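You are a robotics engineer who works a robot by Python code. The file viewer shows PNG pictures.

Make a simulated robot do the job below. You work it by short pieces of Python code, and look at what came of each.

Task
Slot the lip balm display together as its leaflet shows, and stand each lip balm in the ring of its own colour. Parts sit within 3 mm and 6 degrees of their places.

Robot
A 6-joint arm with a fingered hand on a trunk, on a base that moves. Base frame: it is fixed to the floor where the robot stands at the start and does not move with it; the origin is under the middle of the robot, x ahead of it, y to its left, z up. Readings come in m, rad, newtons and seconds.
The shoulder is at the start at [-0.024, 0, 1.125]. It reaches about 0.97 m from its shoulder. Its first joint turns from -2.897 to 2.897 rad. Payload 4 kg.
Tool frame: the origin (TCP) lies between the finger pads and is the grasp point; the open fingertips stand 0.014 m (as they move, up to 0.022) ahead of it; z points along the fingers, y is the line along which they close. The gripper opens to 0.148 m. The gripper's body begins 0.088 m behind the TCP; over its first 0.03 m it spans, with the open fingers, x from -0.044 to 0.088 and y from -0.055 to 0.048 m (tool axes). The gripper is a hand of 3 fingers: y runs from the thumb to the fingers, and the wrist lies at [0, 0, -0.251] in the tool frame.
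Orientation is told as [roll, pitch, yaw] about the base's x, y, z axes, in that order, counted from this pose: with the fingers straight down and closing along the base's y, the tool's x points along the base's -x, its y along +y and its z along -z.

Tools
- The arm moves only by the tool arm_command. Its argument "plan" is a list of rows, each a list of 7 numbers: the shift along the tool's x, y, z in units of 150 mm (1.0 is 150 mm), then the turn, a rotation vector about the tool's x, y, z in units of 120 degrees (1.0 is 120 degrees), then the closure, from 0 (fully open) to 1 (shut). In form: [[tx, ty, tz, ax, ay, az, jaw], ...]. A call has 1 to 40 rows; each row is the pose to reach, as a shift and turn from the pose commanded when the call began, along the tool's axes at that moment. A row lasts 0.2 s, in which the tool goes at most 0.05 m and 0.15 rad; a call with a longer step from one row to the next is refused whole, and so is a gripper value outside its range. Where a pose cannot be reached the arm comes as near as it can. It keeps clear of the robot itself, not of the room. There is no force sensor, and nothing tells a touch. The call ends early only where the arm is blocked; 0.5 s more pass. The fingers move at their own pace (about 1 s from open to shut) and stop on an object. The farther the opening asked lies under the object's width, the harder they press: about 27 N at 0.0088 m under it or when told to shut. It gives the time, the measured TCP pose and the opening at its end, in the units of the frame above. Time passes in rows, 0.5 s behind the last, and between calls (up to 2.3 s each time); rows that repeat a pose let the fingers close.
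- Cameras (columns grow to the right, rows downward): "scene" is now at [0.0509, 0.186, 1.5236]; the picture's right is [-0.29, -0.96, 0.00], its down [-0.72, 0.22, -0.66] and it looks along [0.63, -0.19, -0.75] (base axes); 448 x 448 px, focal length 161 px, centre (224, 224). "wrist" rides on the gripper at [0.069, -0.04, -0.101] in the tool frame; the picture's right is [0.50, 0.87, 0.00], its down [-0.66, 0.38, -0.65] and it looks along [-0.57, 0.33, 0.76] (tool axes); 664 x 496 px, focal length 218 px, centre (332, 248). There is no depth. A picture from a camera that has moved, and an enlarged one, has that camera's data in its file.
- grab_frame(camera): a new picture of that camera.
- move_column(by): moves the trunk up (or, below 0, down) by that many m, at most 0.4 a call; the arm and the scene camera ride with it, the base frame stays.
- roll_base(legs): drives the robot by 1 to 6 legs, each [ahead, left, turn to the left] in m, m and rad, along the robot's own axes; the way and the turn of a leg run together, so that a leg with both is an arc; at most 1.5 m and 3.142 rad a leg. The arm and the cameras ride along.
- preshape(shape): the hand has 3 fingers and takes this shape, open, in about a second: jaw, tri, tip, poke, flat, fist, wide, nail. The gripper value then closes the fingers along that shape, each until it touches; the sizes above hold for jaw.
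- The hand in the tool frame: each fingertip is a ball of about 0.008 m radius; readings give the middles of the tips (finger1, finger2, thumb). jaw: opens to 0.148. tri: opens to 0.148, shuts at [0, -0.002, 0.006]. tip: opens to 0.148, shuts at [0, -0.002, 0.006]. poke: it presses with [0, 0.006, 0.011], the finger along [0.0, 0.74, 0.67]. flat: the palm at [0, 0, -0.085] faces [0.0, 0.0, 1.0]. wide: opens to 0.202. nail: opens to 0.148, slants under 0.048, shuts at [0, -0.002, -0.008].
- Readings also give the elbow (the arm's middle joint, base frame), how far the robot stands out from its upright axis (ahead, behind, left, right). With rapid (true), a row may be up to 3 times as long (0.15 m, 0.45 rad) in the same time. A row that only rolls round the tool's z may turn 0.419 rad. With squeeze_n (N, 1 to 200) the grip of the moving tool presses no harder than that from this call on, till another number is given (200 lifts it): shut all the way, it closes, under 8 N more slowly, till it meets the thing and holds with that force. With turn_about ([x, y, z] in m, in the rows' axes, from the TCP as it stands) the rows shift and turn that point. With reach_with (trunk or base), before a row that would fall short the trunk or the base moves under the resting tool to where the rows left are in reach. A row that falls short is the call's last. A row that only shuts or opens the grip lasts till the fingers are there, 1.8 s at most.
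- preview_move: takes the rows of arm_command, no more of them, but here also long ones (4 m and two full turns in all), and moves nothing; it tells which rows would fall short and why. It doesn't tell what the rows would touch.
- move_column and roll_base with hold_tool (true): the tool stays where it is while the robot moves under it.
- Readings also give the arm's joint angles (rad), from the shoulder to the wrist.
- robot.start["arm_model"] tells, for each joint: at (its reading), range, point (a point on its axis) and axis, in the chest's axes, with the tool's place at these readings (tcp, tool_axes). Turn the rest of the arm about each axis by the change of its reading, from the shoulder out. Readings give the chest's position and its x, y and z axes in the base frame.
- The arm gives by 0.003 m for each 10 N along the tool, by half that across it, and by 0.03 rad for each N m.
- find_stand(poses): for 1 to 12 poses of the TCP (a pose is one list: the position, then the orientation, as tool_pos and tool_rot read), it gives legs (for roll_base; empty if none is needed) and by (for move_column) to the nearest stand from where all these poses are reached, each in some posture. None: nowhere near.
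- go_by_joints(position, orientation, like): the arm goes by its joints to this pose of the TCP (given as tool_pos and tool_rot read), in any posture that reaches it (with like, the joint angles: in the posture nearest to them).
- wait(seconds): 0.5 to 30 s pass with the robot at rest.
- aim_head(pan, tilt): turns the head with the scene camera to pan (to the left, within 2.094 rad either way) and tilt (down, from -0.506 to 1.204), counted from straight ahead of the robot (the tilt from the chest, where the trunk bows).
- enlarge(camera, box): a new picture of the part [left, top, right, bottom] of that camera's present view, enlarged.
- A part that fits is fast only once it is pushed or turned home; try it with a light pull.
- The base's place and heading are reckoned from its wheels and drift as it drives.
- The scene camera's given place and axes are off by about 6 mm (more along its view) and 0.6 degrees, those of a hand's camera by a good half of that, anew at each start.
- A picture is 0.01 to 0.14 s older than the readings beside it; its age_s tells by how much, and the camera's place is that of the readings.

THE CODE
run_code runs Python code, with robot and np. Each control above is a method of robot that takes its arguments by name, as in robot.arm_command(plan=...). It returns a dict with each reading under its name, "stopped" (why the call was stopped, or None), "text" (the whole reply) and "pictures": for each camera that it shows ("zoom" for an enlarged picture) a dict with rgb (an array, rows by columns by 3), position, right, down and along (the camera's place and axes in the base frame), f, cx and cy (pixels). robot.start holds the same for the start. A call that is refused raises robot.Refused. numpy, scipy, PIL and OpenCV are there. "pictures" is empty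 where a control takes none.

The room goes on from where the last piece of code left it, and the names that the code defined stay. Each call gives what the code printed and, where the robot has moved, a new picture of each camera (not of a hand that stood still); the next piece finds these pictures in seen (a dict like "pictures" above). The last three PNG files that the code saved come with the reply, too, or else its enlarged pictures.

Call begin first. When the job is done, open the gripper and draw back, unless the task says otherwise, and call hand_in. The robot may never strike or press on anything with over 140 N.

Request:
begin()

```text
The code runs in /workdir/runs/start0.
time_s: 0.0
tool_pos: [0.314, -0.1428, 1.0975]
tool_rot: [0.0, 0.001, 0.0]
finger_gap: 0.1479
shape: jaw
fingertips: [[0.0707, 0.0413, 0.0059], [-0.071, 0.0409, 0.0064], [0.0006, -0.0817, 0.0049]]
joint angles: [0.436, -0.079, 0.0, 2.082, 0.066, 1.018, -2.039]
elbow: [0.0343, -0.0039, 1.5002]
trunk travel left (down, up): [-0.275, 0.042]
robot x, y, heading: [0.0004, -0.0, 0.001]
stands out: [0.397, 0.278, 0.353, 0.26]
chest position: [-0.0538, -0.0, 1.1297]
chest axes: [[0.9912, 0.0, -0.1322], [0.0, 1.0, 0.0], [0.1322, 0.0, 0.9912]]
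head pan, tilt: [-0.297, 0.846]
at 0 s; pictures: scene, wrist
```

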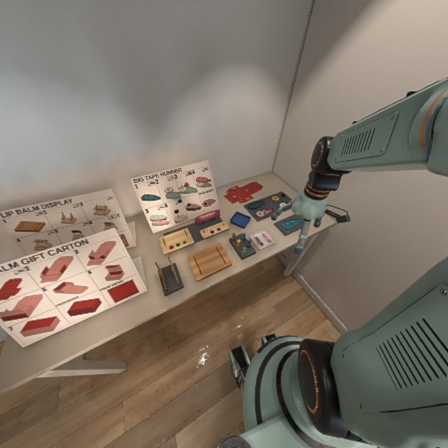

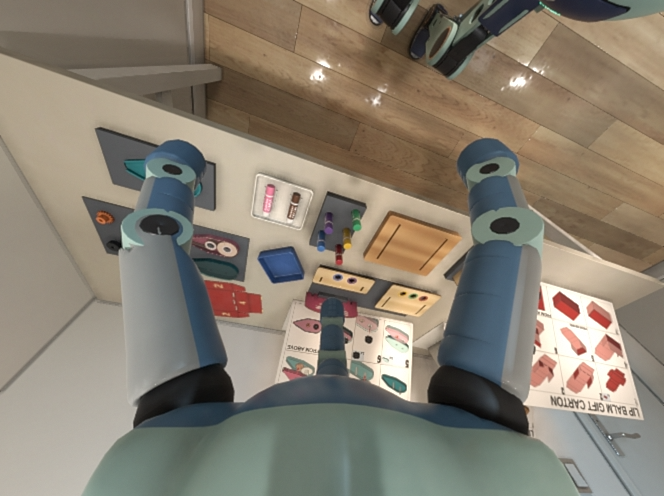

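```python
print(robot.start.keys())
print(robot.start['text'] if 'text' in robot.start else '')
print(robot.start['arm_model'])
for k,v in robot.start['pictures'].items():
    print(k,{a:b for a,b in v.items() if a!='rgb'})
r=robot.enlarge(camera='scene',box=[0,175,140,315])
r=robot.enlarge(camera='scene',box=[145,200,255,310])
r=robot.enlarge(camera='wrist',box=[300,180,480,330])
```

```text
dict_keys(['stopped', 'text', 'time_s', 'tool_pos', 'tool_rot', 'finger_gap', 'shape', 'fingertips', 'joint angles', 'elbow', 'trunk travel left (down, up)', 'robot x, y, heading', 'stands out', 'chest position', 'chest axes', 'head pan, tilt', 'pictures', 'arm_model'])
time_s: 0.0
tool_pos: [0.314, -0.1428, 1.0975]
tool_rot: [0.0, 0.001, 0.0]
finger_gap: 0.1479
shape: jaw
fingertips: [[0.0707, 0.0413, 0.0059], [-0.071, 0.0409, 0.0064], [0.0006, -0.0817, 0.0049]]
joint angles: [0.436, -0.079, 0.0, 2.082, 0.066, 1.018, -2.039]
elbow: [0.0343, -0.0039, 1.5002]
trunk travel left (down, up): [-0.275, 0.042]
robot x, y, heading: [0.0004, -0.0, 0.001]
stands out: [0.397, 0.278, 0.353, 0.26]
chest position: [-0.0538, -0.0, 1.1297]
chest axes: [[0.9912, 0.0, -0.1322], [0.0, 1.0, 0.0], [0.1322, 0.0, 0.9912]]
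head pan, tilt: [-0.297, 0.846]
{'at': [0.43581, -0.07767, 0.0, 2.08288, 0.06562, 1.017, -2.03767], 'range': [[-2.86234, 2.86234], [-1.46608, 2.05949], [0.0, 0.0], [0.03491, 2.56563], [-2.86234, 2.86234], [-2.00713, 2.00713], [-3.00197, 3.00197]], 'point': [[0.03, 0.0, -0.1675], [0.03, 0.0, 0.0], [0.0221, 0.0037, 0.112], [0.038, -0.0037, 0.3762], [0.1435, -0.0528, 0.3642], [0.3367, -0.1428, 0.2652], [0.346, -0.1428, 0.1959]], 'axis': [[0.0, 0.0, -1.0], [0.4221, 0.9066, 0.0], [0.0, 0.0, 0.0], [0.4221, 0.9066, 0.0], [0.8223, -0.3829, -0.4209], [0.4462, 0.893, 0.0595], [0.1322, -0.0001, -0.9912]], 'slides': [False, False, False, False, False, False, False], 'tcp': [0.3699, -0.1428, 0.0168], 'tool_axes': [[-0.9912, 0.0, -0.1322], [0.0, 1.0, -0.0001], [0.1322, -0.0001, -0.9912]]}
scene {'position': array([0.0509, 0.186 , 1.5236]), 'right': array([-0.2925, -0.9563,  0.    ]), 'down': array([-0.7167,  0.2192, -0.662 ]), 'along': array([ 0.6331, -0.1936, -0.7495]), 'f': 161.4, 'cx': 224.0, 'cy': 224.0, 'age_s': 0.029}
wrist {'position': array([ 0.2458, -0.1824,  1.1975]), 'right': array([-5.005e-01,  8.657e-01, -2.000e-04]), 'down': array([0.6555, 0.3791, 0.6531]), 'along': array([ 0.5655,  0.3268, -0.7573]), 'f': 217.5, 'cx': 332.0, 'cy': 248.0, 'age_s': 0.033}
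at 0 s; pictures: 002_zoom.png, 003_zoom.png, 004_zoom.png
```

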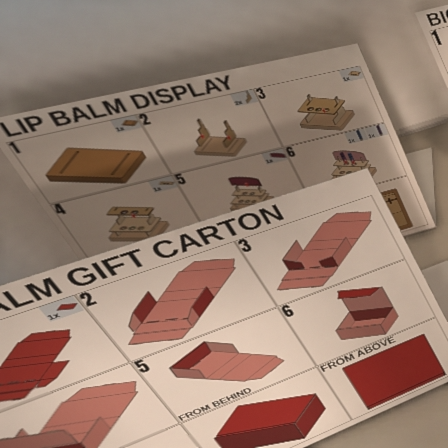

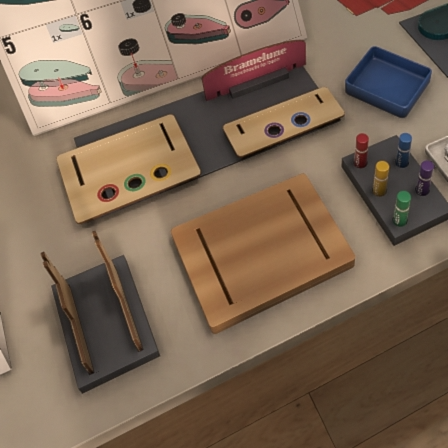

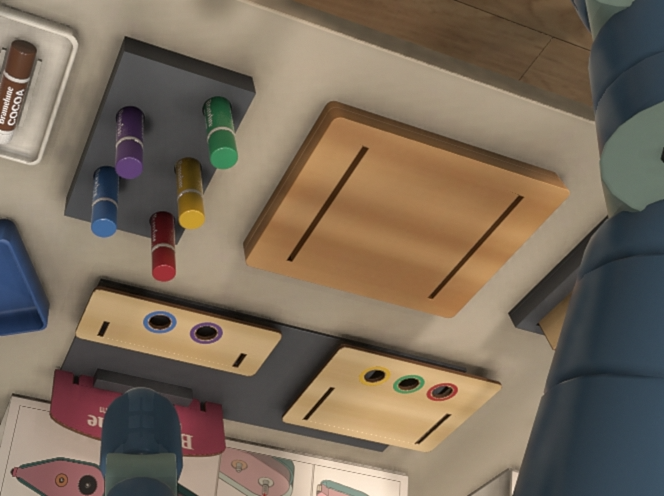

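```python
r=robot.enlarge(camera='scene',box=[0,195,70,265])
r=robot.enlarge(camera='scene',box=[55,185,125,255])
r=robot.enlarge(camera='scene',box=[145,245,205,305])
```

```text
at 0 s; pictures: 005_zoom.png, 006_zoom.png, 007_zoom.png
```

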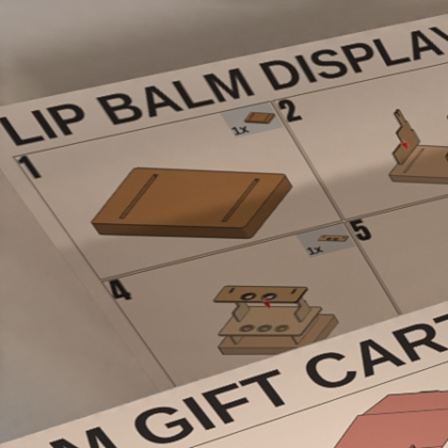

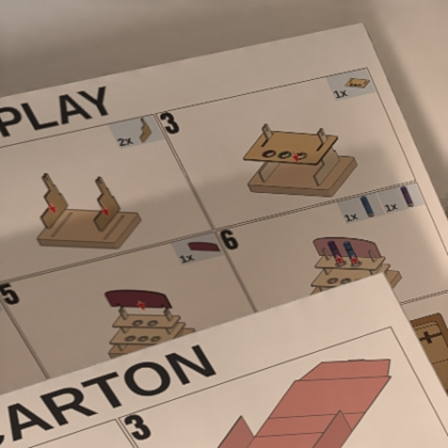

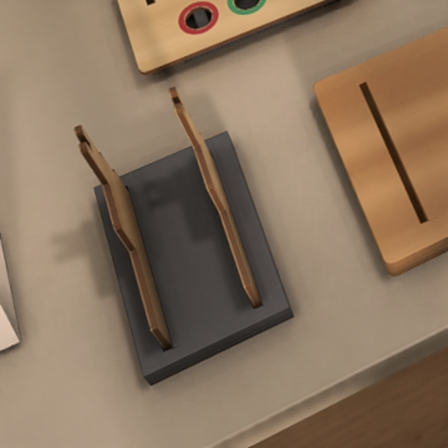

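```python
import numpy as np, cv2, time
from PIL import Image
from scipy.spatial.transform import Rotation as Rot
np.set_printoptions(precision=4,suppress=True)
R0=np.diag([-1.,1,-1])
def rpy2R(r): return Rot.from_euler('xyz',r).as_matrix()@R0
def R2rpy(R): return Rot.from_matrix(R@R0).as_euler('xyz')
def ray(p,u,v):
    d=np.array(p['along'])+(u-p['cx'])/p['f']*np.array(p['right'])+(v-p['cy'])/p['f']*np.array(p['down'])
    return np.array(p['position']),d/np.linalg.norm(d)
def hit(p,u,v,z):
    o,d=ray(p,u,v); return o+d*(z-o[2])/d[2]
def proj(p,X):
    d=np.array(X)-np.array(p['position'])
    z=d@np.array(p['along'])
    return np.stack([p['cx']+p['f']*(d@np.array(p['right']))/z, p['cy']+p['f']*(d@np.array(p['down']))/z],-1)
def tri(obs):
    A=np.zeros((3,3));b=np.zeros(3);rs=[]
    for p,u,v in obs:
        o,d=ray(p,u,v);M=np.eye(3)-np.outer(d,d);A+=M;b+=M@o;rs.append((o,M))
    X=np.linalg.solve(A,b)
    return X,[round(float(np.linalg.norm(M@(X-o))),4) for o,M in rs]
def zoom(cam,box):
    return robot.enlarge(camera=cam,box=[float(b) for b in box])['pictures']['zoom']
zs=zoom('scene',[145,200,255,310]); zw=zoom('wrist',[300,180,480,330])
print({a:b for a,b in zs.items() if a!='rgb'},zs['rgb'].shape)
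print({a:b for a,b in zw.items() if a!='rgb'},zw['rgb'].shape)
for n,a,b in [('FR',(354,260),(331,102)),('FL',(217,326),(569,190)),('BL',(172,229),(457,317)),('BR',(304,175),(245,250)),
  ('slotR_f',(328,258),(365,147)),('slotR_b',(289,190),(290,261)),('slotL_f',(231,303),(521,197)),('slotL_b',(198,229),(431,297)),
  ('red ring',(108,192),(442,392)),('yellow ring',(161,172),(374,376)),('purple ring',(274,129),(206,333)),('blue ring',(301,120),(159,321)),
  ('red top',(362,138),(164,274)),('green top',(403,197),(224,160)),('blue top',(405,137),(103,229))]:
    print(n,tri([(zs,*a),(zw,*b)]))
```

```text
{'position': array([0.0509, 0.186 , 1.5236]), 'right': array([-0.2925, -0.9563,  0.    ]), 'down': array([-0.7167,  0.2192, -0.662 ]), 'along': array([ 0.6331, -0.1936, -0.7495]), 'f': 657.2, 'cx': 321.7, 'cy': 97.7, 'age_s': 0.029} (448, 448, 3)
{'position': array([ 0.2458, -0.1824,  1.1975]), 'right': array([-0.5005,  0.8657, -0.0002]), 'down': array([0.6555, 0.3791, 0.6531]), 'along': array([ 0.5655,  0.3268, -0.7573]), 'f': 719.2, 'cx': 140.2, 'cy': 224.9, 'age_s': 0.033} (496, 664, 3)
FR (array([0.3935, 0.0396, 0.8075]), [0.0035, 0.0035])
FL (array([0.3587, 0.2109, 0.8215]), [0.0008, 0.0008])
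BL (array([0.4884, 0.2399, 0.8235]), [0.0037, 0.0037])
BR (array([0.5234, 0.0644, 0.8114]), [0.0055, 0.0055])
slotR_f (array([0.4007, 0.0709, 0.8212]), [0.0012, 0.0012])
slotR_b (array([0.5036, 0.0904, 0.8228]), [0.0019, 0.0019])
slotL_f (array([0.3804, 0.1909, 0.8191]), [0.0016, 0.0016])
slotL_b (array([0.4834, 0.2101, 0.8189]), [0.0025, 0.0025])
red ring (array([0.5706, 0.3106, 0.8157]), [0.0036, 0.0036])
yellow ring (array([0.5819, 0.2419, 0.8166]), [0.0031, 0.0031])
purple ring (array([0.6054, 0.0843, 0.8195]), [0.0037, 0.0037])
blue ring (array([0.6114, 0.0443, 0.8189]), [0.0029, 0.0029])
red top (array([ 0.5172, -0.0094,  0.875 ]), [0.0021, 0.0021])
green top (array([ 0.4234, -0.0268,  0.875 ]), [0.0005, 0.0005])
blue top (array([ 0.5023, -0.0609,  0.8761]), [0.0021, 0.0021])
at 0 s; pictures: 008_zoom.png, 009_zoom.png
```

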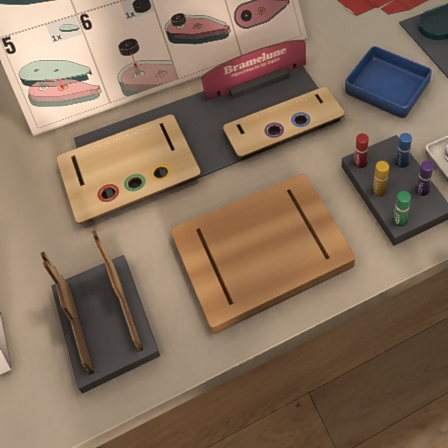

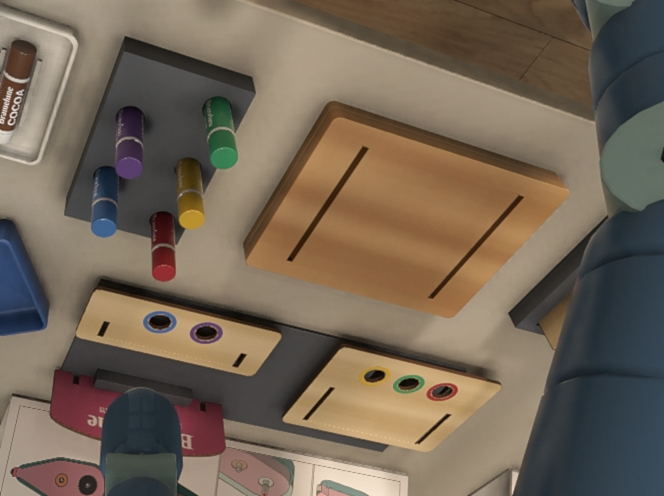

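```python
S0=robot.start['pictures']['scene']
for n,uv in [('disp BR',(136,246)),('carton BR',(146,291)),('carton BL',(23,346)),('tape BL',(152,232)),('tape BR',(221,207))]:
    print(n,hit(S0,*uv,0.80))
r=robot.aim_head(pan=0.7,tilt=0.75)
print(r['text'])
```

```text
disp BR [0.6497 0.4942 0.8   ]
carton BR [0.3878 0.44   0.8   ]
carton BL [0.3147 0.8593 0.8   ]
tape BL [0.7243 0.4116 0.8   ]
tape BR [ 0.811  -0.0257  0.8   ]
time_s: 1.7
tool_pos: [0.314, -0.1428, 1.0975]
tool_rot: [0.0, 0.001, 0.0]
finger_gap: 0.1479
shape: jaw
fingertips: [[0.0707, 0.0413, 0.0059], [-0.071, 0.0409, 0.0064], [0.0006, -0.0817, 0.0049]]
joint angles: [0.436, -0.079, 0.0, 2.082, 0.066, 1.018, -2.037]
elbow: [0.0343, -0.0039, 1.5002]
trunk travel left (down, up): [-0.275, 0.042]
robot x, y, heading: [0.0004, -0.0, 0.001]
stands out: [0.397, 0.278, 0.398, 0.26]
chest position: [-0.0538, -0.0, 1.1297]
chest axes: [[0.9912, 0.0, -0.1322], [0.0, 1.0, 0.0], [0.1322, 0.0, 0.9912]]
head pan, tilt: [0.7, 0.752]
at 2 s; pictures: scene, wrist
```

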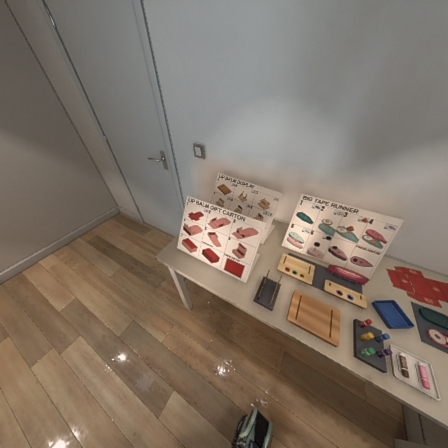

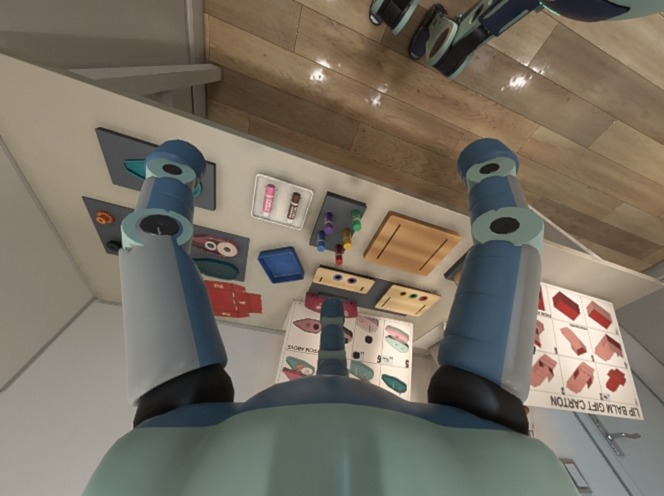

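```python
S1=seen['scene']; W0=robot.start['pictures']['wrist']
print({a:b for a,b in S1.items() if a!='rgb'})
print('carton TR',tri([(S0,115,228),(W0,529,406)]), tri([(S1,265,224),(W0,529,406)]))
print('carton TL',tri([(S1,188,196),(W0,644,419)]))
print('carton BL',tri([(S1,177,247),(W0,612,289)]))
z=zoom('scene',[170,160,295,285])
z=zoom('scene',[205,165,285,245])
```

```text
{'position': array([0.039 , 0.2661, 1.5317]), 'right': array([ 0.6441, -0.7649,  0.    ]), 'down': array([-0.5224, -0.4398, -0.7305]), 'along': array([ 0.5588,  0.4705, -0.6829]), 'f': 161.4, 'cx': 224.0, 'cy': 224.0, 'age_s': 0.021}
carton TR (array([0.5214, 0.4546, 1.0715]), [0.0065, 0.0065]) (array([0.5188, 0.4517, 1.0713]), [0.005, 0.005])
carton TL (array([0.4545, 0.8634, 1.0648]), [0.0067, 0.0067])
carton BL (array([0.2984, 0.8597, 0.7739]), [0.0252, 0.0252])
at 2 s; pictures: 012_zoom.png, 013_zoom.png
```

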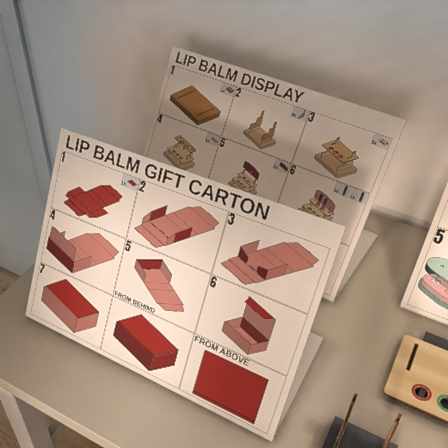

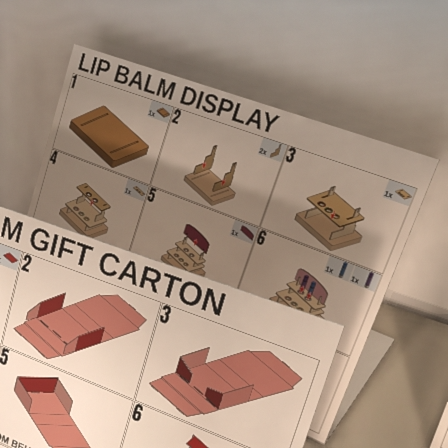

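```python
state={'r':r,'jaw':0.0}
def cur():
    r=state['r']; return np.array(r['tool_pos']),rpy2R(r['tool_rot'])
def rows_to(p0,Rc,wps,step=0.045,rstep=0.14):
    rows=[];pa,Ra=p0,Rc
    for (p,R,jaw) in wps:
        p=np.array(p,float)
        rv=Rot.from_matrix(Ra.T@R).as_rotvec()
        n=max(1,int(np.ceil(np.linalg.norm(p-pa)/step)),int(np.ceil(np.linalg.norm(rv)/rstep)))
        for i in range(1,n+1):
            t=i/n; pi=pa+(p-pa)*t; Ri=Ra@Rot.from_rotvec(rv*t).as_matrix()
            rows.append(list(Rc.T@(pi-p0)/0.15)+list(Rot.from_matrix(Rc.T@Ri).as_rotvec()/np.radians(120))+[jaw])
        pa,Ra=p,R
    return [[float(x) for x in r_] for r_ in rows]
def brief(r):
    print('t',r['time_s'],'pos',r['tool_pos'],'rot',r['tool_rot'],'gap',r['finger_gap'],'q',r['joint angles'],'stopped',r['stopped'])
def move(p,R=None,jaw=None,step=0.045,rstep=0.14,quiet=False,**kw):
    p0,Rc=cur()
    if R is None: R=Rc
    if jaw is None: jaw=state['jaw']
    rows=rows_to(p0,Rc,[(p,R,jaw)],step,rstep)
    assert len(rows)<=40,len(rows)
    r=robot.arm_command(plan=rows,**kw); state['r']=r; state['jaw']=jaw
    if not quiet or r['stopped']: brief(r)
    return r
def preview(p,R):
    p0,Rc=cur()
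    rows=rows_to(p0,Rc,[(p,R,state['jaw'])])
    return robot.preview_move(plan=rows)['text']
print(preview([0.35,0.0,1.2],rpy2R([0,0,0])))
print(preview([0.55,0.55,1.2],rpy2R([0,0,0.3])))
```

```text
every row is in reach
fingertips at the last pose, as now bent (base frame): [[0.28, 0.041, 1.194], [0.422, 0.041, 1.194], [0.351, -0.082, 1.194]]
would fall short: row 14, 15, 16, 17 (row 14: the arm is stretched; short by 0.034 m and 0.017 rad; no clear posture reaches the last pose from here; it does with the base 0.212 m ahead and 0.212 to the left; with reach_with the robot looks for a place from which the rows are in reach)
fingertips at the last pose, as now bent (base frame): [[0.471, 0.568, 1.194], [0.606, 0.61, 1.194], [0.575, 0.472, 1.194]]
at 2 s; pictures: scene, wrist
```

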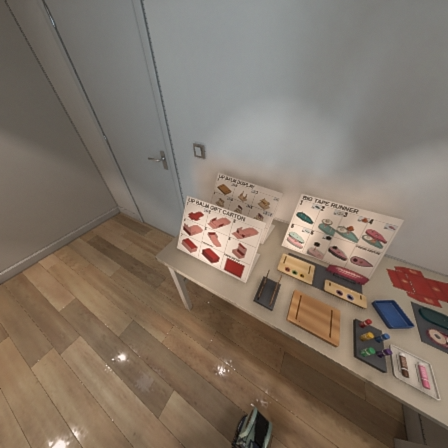

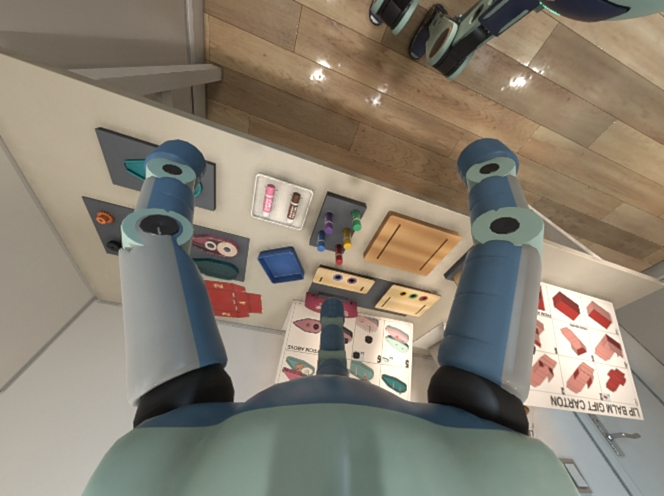

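```python
from scipy.optimize import least_squares
AM=robot.start['arm_model']
def fk(q,r=None,all_=False):
    r=r or state['r']
    R=np.eye(3);t=np.zeros(3);pts=[]
    for i in range(7):
        a=np.array(AM['axis'][i]);p=np.array(AM['point'][i])
        pts.append(R@p+t)
        if np.linalg.norm(a)<0.5: continue
        Ri=Rot.from_rotvec(a/np.linalg.norm(a)*(q[i]-AM['at'][i])).as_matrix()
        t=R@(p-Ri@p)+t; R=R@Ri
    C=np.array(r['chest axes']).T; c=np.array(r['chest position'])
    P=C@(R@np.array(AM['tcp'])+t)+c; RR=C@R@np.array(AM['tool_axes']).T
    if all_: return P,RR,[C@x+c for x in pts]
    return P,RR
print(fk(state['r']['joint angles'],all_=True))
LO=np.array([x[0] for x in AM['range']]);HI=np.array([x[1] for x in AM['range']])
IDX=[0,1,3,4,5,6]
def ik(p,R,q0=None,r=None):
    q0=np.array(q0 if q0 is not None else state['r']['joint angles'],float)
    def f(x):
        q=np.zeros(7);q[IDX]=x
        P,RR=fk(q,r)
        return np.r_[P-p,0.2*Rot.from_matrix(RR.T@R).as_rotvec()]
    s=least_squares(f,np.clip(q0[IDX],LO[IDX]+1e-3,HI[IDX]-1e-3),bounds=(LO[IDX],HI[IDX]))
    q=np.zeros(7);q[IDX]=s.x
    return q,round(float(np.linalg.norm(s.fun)),4)
for p,rp in [([0.55,0.5,1.15],[0.2,-0.2,0.3]),([0.55,0.5,1.15],[0.3,-0.3,0.3]),([0.5,0.45,1.15],[0.0,0,0.6]),([0.44,0.14,0.9],[0,0,0.18]),([0.44,0.14,0.9],[0,0,0.18+1.57]),([0.44,0.14,0.9],[0,0,0.18-1.57]),([0.44,0.14,0.9],[0,0,0.18+3.14]),([0.62,0.28,0.83],[0,0,0.18])]:
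    print(p,rp,ik(np.array(p),rpy2R(rp)),rpy2R(rp)[:,2])
```

```text
(array([ 0.3152, -0.1428,  1.0982]), array([[-1.    ,  0.0009,  0.0013],
       [ 0.0009,  1.    , -0.0003],
       [-0.0013, -0.0003, -1.    ]]), [array([-0.0462,  0.    ,  0.9597]), array([-0.0241,  0.    ,  1.1257]), array([-0.0172,  0.0038,  1.2378]), array([ 0.0332, -0.0035,  1.4976]), array([ 0.1362, -0.0526,  1.472 ]), array([ 0.3148, -0.1428,  1.3488]), array([ 0.315 , -0.1428,  1.2789])])
[0.55, 0.5, 1.15] [0.2, -0.2, 0.3] (array([-0.7169,  1.0034,  0.    ,  0.2106,  0.0203,  1.5137, -1.1871]), 0.0135) [ 0.1273  0.2473 -0.9605]
[0.55, 0.5, 1.15] [0.3, -0.3, 0.3] (array([-0.6943,  0.8444,  0.    ,  0.5432,  0.0925,  1.2688, -1.2533]), 0.0) [ 0.1824  0.3658 -0.9127]
[0.5, 0.45, 1.15] [0.0, 0, 0.6] (array([-0.7504,  0.9863,  0.    ,  0.2106, -0.0943,  1.7982, -1.4503]), 0.0126) [ 0.  0. -1.]
[0.44, 0.14, 0.9] [0, 0, 0.18] (array([-0.2973,  0.4983,  0.    ,  1.8846, -0.0655,  0.6328, -1.403 ]), 0.0) [ 0.  0. -1.]
[0.44, 0.14, 0.9] [0, 0, 1.75] (array([-0.2973,  0.4984,  0.    ,  1.8845, -0.0654,  0.6329, -2.973 ]), 0.0) [ 0.  0. -1.]
[0.44, 0.14, 0.9] [0, 0, -1.3900000000000001] (array([-0.2974,  0.4983,  0.    ,  1.8846, -0.0655,  0.6328,  0.167 ]), 0.0) [ 0.  0. -1.]
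[0.44, 0.14, 0.9] [0, 0, 3.3200000000000003] (array([-0.2974,  0.4984,  0.    ,  1.8845, -0.0655,  0.6329,  1.7402]), 0.0) [ 0.  0. -1.]
[0.62, 0.28, 0.83] [0, 0, 0.18] (array([-0.4098,  1.1842,  0.    ,  0.6857, -0.0577,  1.1505, -1.3205]), 0.0) [ 0.  0. -1.]
at 2 s; pictures: none, as the robot has not moved
```

```python
move([0.38,0.0,1.18],rpy2R([0,0,0.1]))
move([0.53,0.48,1.17],rpy2R([0.25,-0.25,0.3]))
```

```text
t 2.9 pos [0.3837, 0.0003, 1.1794] rot [-0.007, -0.002, 0.096] gap 0.1479 q [-0.003, -0.058, 0.0, 1.794, -0.007, 1.269, -1.662] stopped None
t 5.7 pos [0.5255, 0.4806, 1.1724] rot [0.251, -0.247, 0.307] gap 0.1479 q [-0.71, 0.775, 0.0, 0.592, 0.058, 1.353, -1.22] stopped None
at 6 s; pictures: scene, wrist
```

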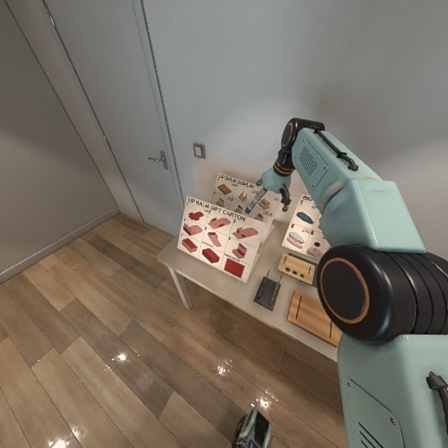

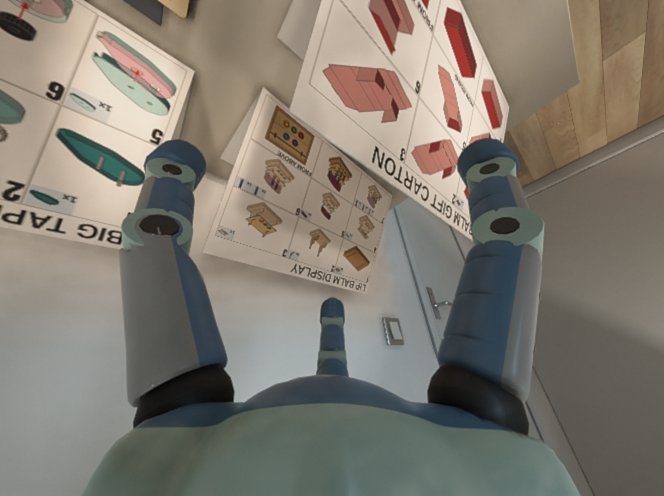

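```python
def mosaic(cam,box,k=6):
    base=robot.grab_frame(camera=cam)['pictures'][cam]
    H,W=base['rgb'].shape[:2]
    tw,th=W/k,H/k
    l,t,r_,b=box
    out=np.zeros((int((b-t)*k),int((r_-l)*k),3),np.uint8)
    M={kk:base[kk] for kk in ('position','right','down','along')}
    M['f']=base['f']*k; M['cx']=(base['cx']-l)*k; M['cy']=(base['cy']-t)*k
    nx=max(1,int(np.ceil((r_-l)/(tw-2))));ny=max(1,int(np.ceil((b-t)/(th-2))))
    for iy in range(ny):
        for ix in range(nx):
            x0=l+(0 if nx==1 else ix*(r_-l-tw)/(nx-1)); y0=t+(0 if ny==1 else iy*(b-t-th)/(ny-1))
            x0=min(max(x0,0),W-tw);y0=min(max(y0,0),H-th)
            z=zoom(cam,[x0,y0,x0+tw,y0+th])
            s=M['f']/z['f']
            A=np.array([[s,0,M['cx']-s*z['cx']+0.5*s-0.5],[0,s,M['cy']-s*z['cy']+0.5*s-0.5]])
            w=cv2.warpAffine(z['rgb'],A,(out.shape[1],out.shape[0]),flags=cv2.INTER_LINEAR,borderMode=cv2.BORDER_REPLICATE)
            m=cv2.warpAffine(np.ones(z['rgb'].shape[:2],np.uint8),A,(out.shape[1],out.shape[0]),flags=cv2.INTER_NEAREST)>0
            out[m]=w[m]
    M['rgb']=out
    return M
t0=time.time()
M=mosaic('wrist',[195,80,405,300]); print(time.time()-t0,M['rgb'].shape)
src=(np.array([[366,294],[204,252],[263,87],[398,192]],float)-[195,80])*6
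Hm=cv2.getPerspectiveTransform(src.astype(np.float32),np.array([[0,0],[1680,0],[1680,1200],[0,1200]],np.float32)+40)
leaf=cv2.warpPerspective(M['rgb'],Hm,(1760,1280),flags=cv2.INTER_CUBIC)
Image.fromarray(leaf).save('leaf.png')
```

```text
8.11974549293518 (1320, 1260, 3)
at 6 s; pictures: leaf.png
```

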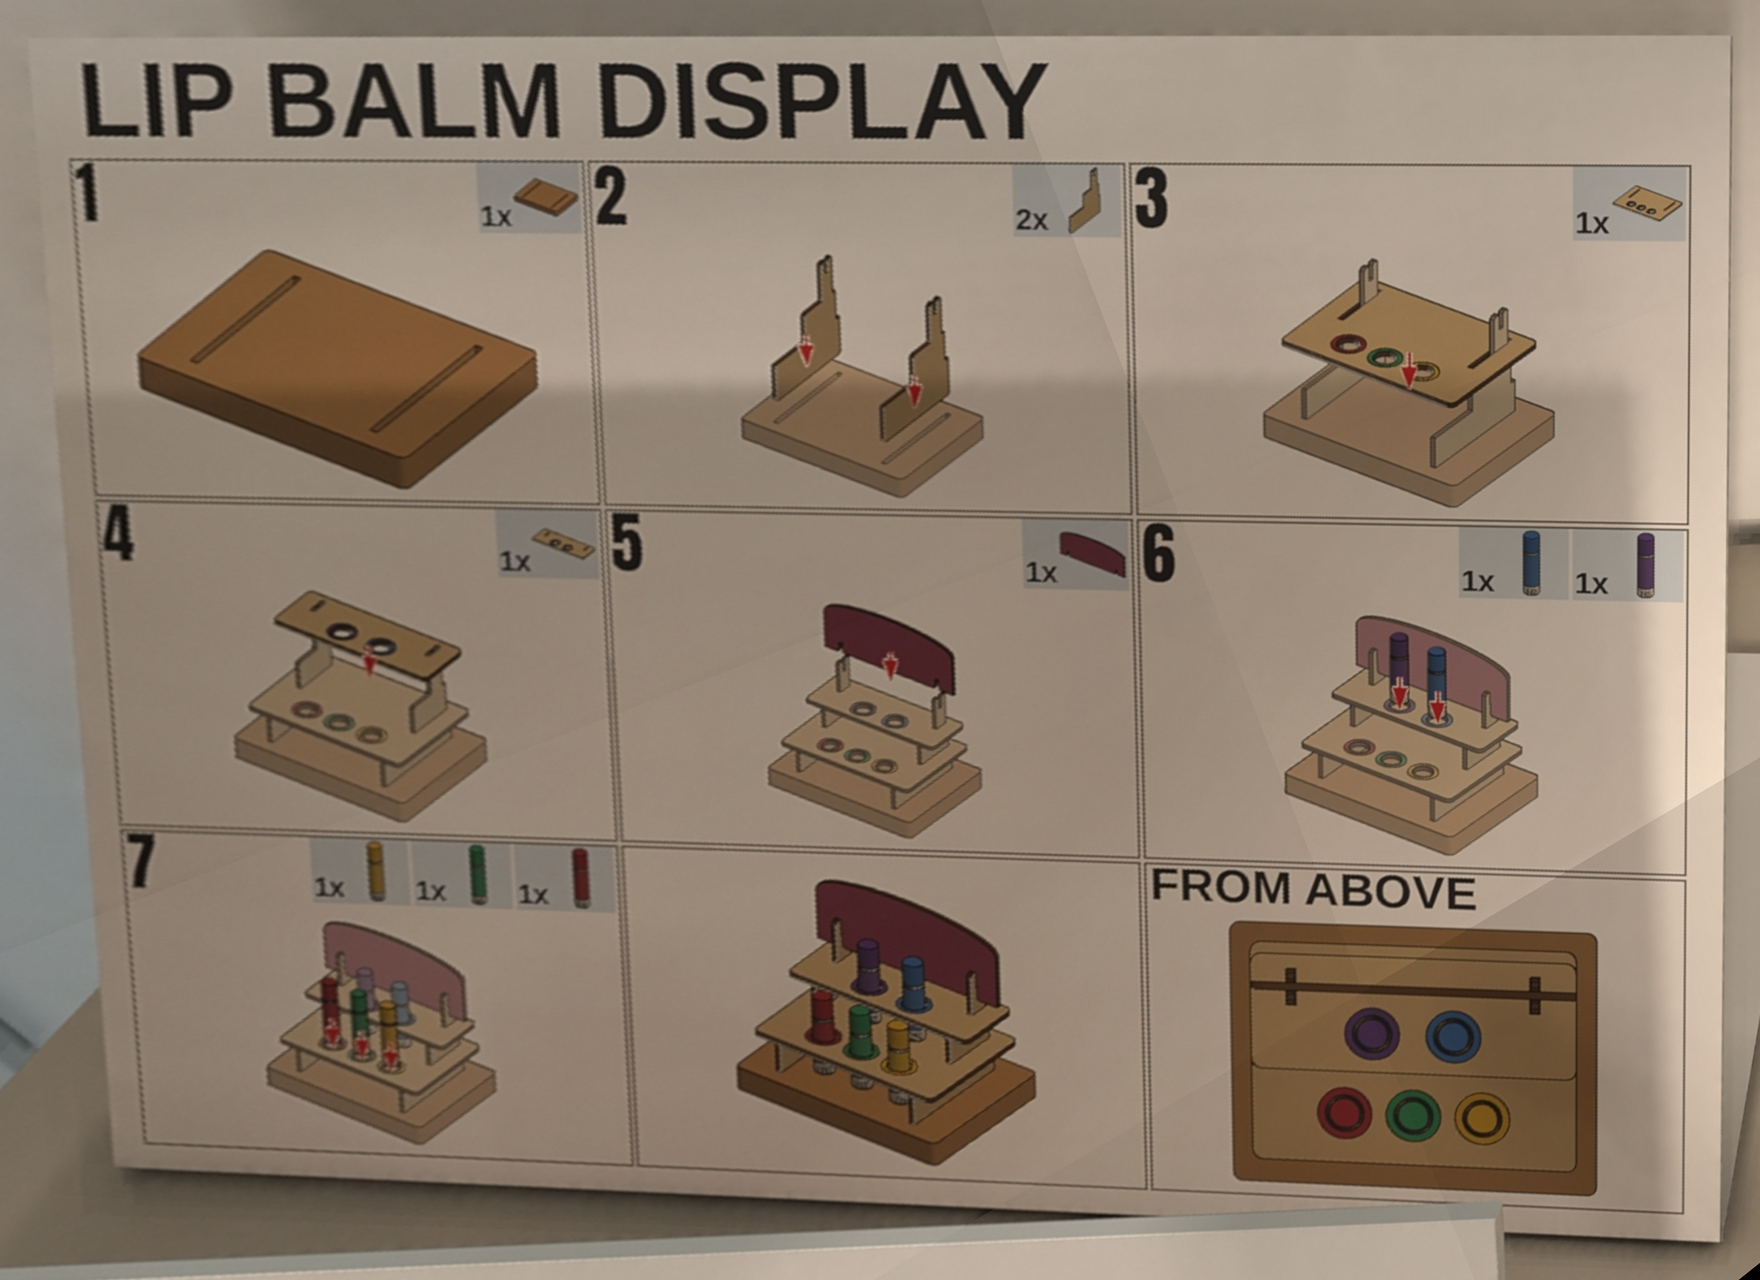

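```python
move([0.45,0.18,1.17],rpy2R([0,0,0.18]))
move([0.45,0.18,1.02],rpy2R([0,0,0.18]))
r=robot.aim_head(pan=0.1,tilt=1.0); state['r']=r
```

```text
t 7.5 pos [0.4468, 0.1786, 1.1673] rot [0.01, -0.006, 0.172] gap 0.1479 q [-0.391, 0.211, 0.0, 1.489, -0.044, 1.312, -1.346] stopped None
t 8.7 pos [0.4511, 0.1823, 1.0222] rot [-0.003, 0.005, 0.186] gap 0.1479 q [-0.386, 0.354, 0.0, 1.705, -0.065, 0.965, -1.335] stopped None
at 10 s; pictures: scene, wrist
```

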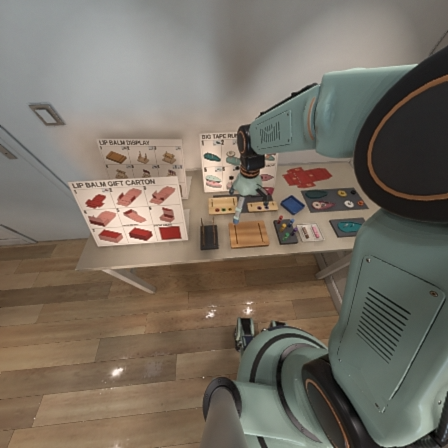

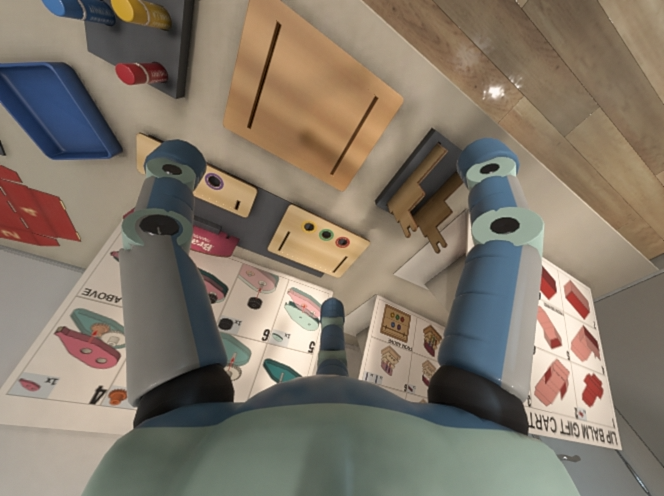

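```python
import pickle
VIEWS={}
def snap(name,box=(0,0,664,330),k=3,cam='wrist',save=True):
    M=mosaic(cam,box,k)
    r=state['r']; M['tp']=np.array(r['tool_pos']); M['tR']=rpy2R(r['tool_rot']); M['q']=r['joint angles']; M['tips']=r['fingertips']; M['cam']=cam
    VIEWS[name]=M
    if save: Image.fromarray(M['rgb']).save(name+'.png')
    return M
t0=time.time()
M=snap('v1',(4,0,660,328)); print(time.time()-t0)
print({a:b for a,b in M.items() if a!='rgb'})
print(M['tR'].T@(M['position']-M['tp']),M['tR'].T@M['right'],M['tR'].T@M['down'],M['tR'].T@M['along'])
```

```text
13.341883897781372
{'position': array([0.3911, 0.1321, 1.1233]), 'right': array([-0.6505,  0.7595, -0.0028]), 'down': array([0.5758, 0.4954, 0.6505]), 'along': array([ 0.4954,  0.4215, -0.7596]), 'f': 652.5, 'cx': 984.0, 'cy': 744.0, 'tp': array([0.451 , 0.1823, 1.0226]), 'tR': array([[-0.9827, -0.1849, -0.0024],
       [-0.1849,  0.9827, -0.0035],
       [ 0.003 , -0.003 , -1.    ]]), 'q': [-0.386, 0.353, 0.0, 1.705, -0.065, 0.965, -1.335], 'tips': [[0.0707, 0.0413, 0.0059], [-0.071, 0.0409, 0.0064], [0.0006, -0.0817, 0.0049]], 'cam': 'wrist'}
[ 0.0685 -0.0386 -0.1004] [0.4988 0.8667 0.0017] [-0.6555  0.3784 -0.6536] [-0.5671  0.3249  0.7569]
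at 10 s; pictures: v1.png
```

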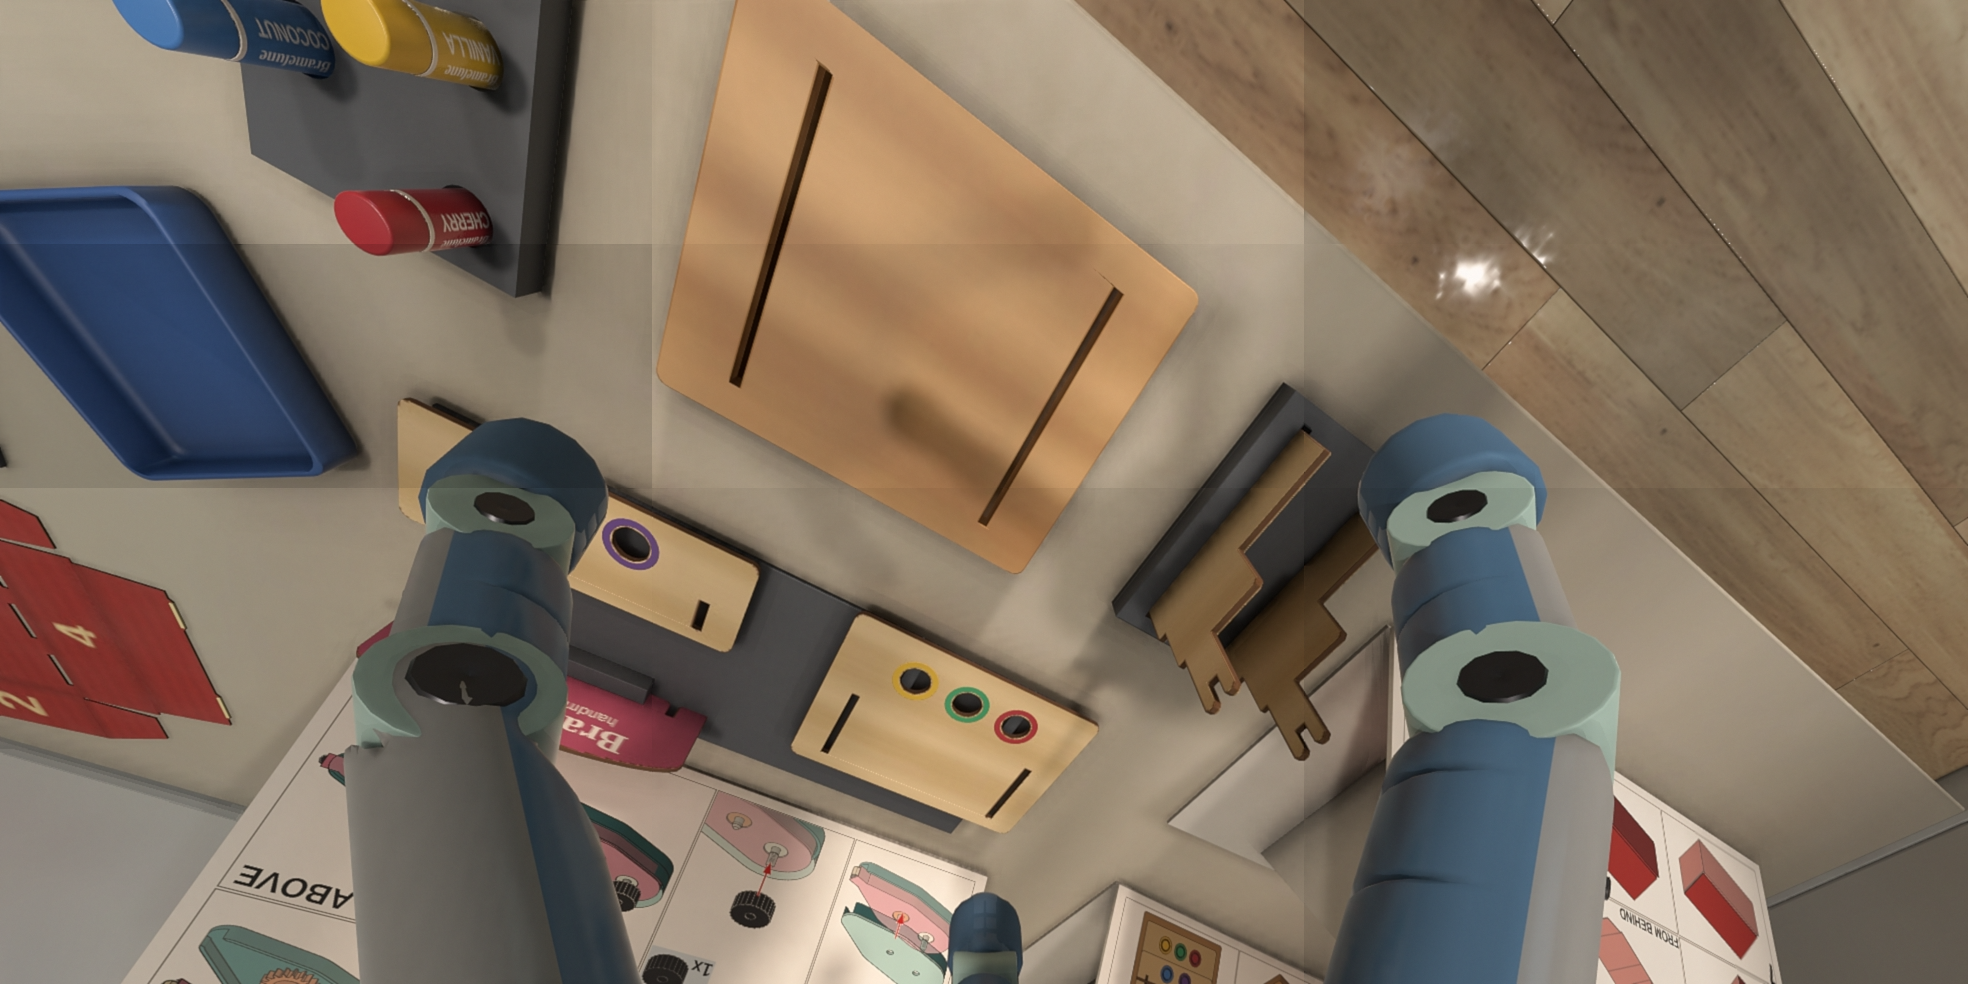

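```python
def settle(t=0.6):
    r=robot.wait(seconds=t); state['r']=r; return r
def view(name,p,rpy,save=True,**kw):
    move(p,rpy2R(rpy)); settle()
    M=snap(name,(4,0,660,325),save=save,**kw)
    print(name,M['tR'].T@(M['position']-M['tp']),M['tR'].T@M['right'],M['tR'].T@M['along'])
    return M
view('v2',[0.44,0.15,0.98],[0,0,-0.35])
view('v3',[0.58,0.22,0.97],[0,0,-0.35])
view('v4',[0.58,0.03,0.98],[0,0,-0.35])
```

```text
t 11.3 pos [0.441, 0.1499, 0.9793] rot [0.001, -0.003, -0.353] gap 0.1479 q [-0.323, 0.363, 0.0, 1.834, -0.059, 0.815, -0.859] stopped None
v2 [ 0.0692 -0.0403 -0.0983] [ 0.4971  0.8678 -0.001 ] [-0.5668  0.3256  0.7569]
t 13.1 pos [0.5789, 0.2172, 0.9654] rot [-0.003, 0.001, -0.349] gap 0.1479 q [-0.356, 0.761, 0.0, 1.136, -0.052, 1.122, -0.845] stopped None
v3 [ 0.0703 -0.0401 -0.0999] [0.4998 0.8661 0.0004] [-0.5663  0.3264  0.7568]
t 15.1 pos [0.5807, 0.0329, 0.9833] rot [0.0, 0.006, -0.348] gap 0.1479 q [-0.052, 0.634, 0.0, 1.314, -0.005, 1.068, -1.166] stopped None
v4 [ 0.0683 -0.0381 -0.0998] [ 0.5014  0.8653 -0.0006] [-0.565   0.3279  0.757 ]
at 16 s; pictures: scene, wrist, v2.png, v3.png, v4.png
```

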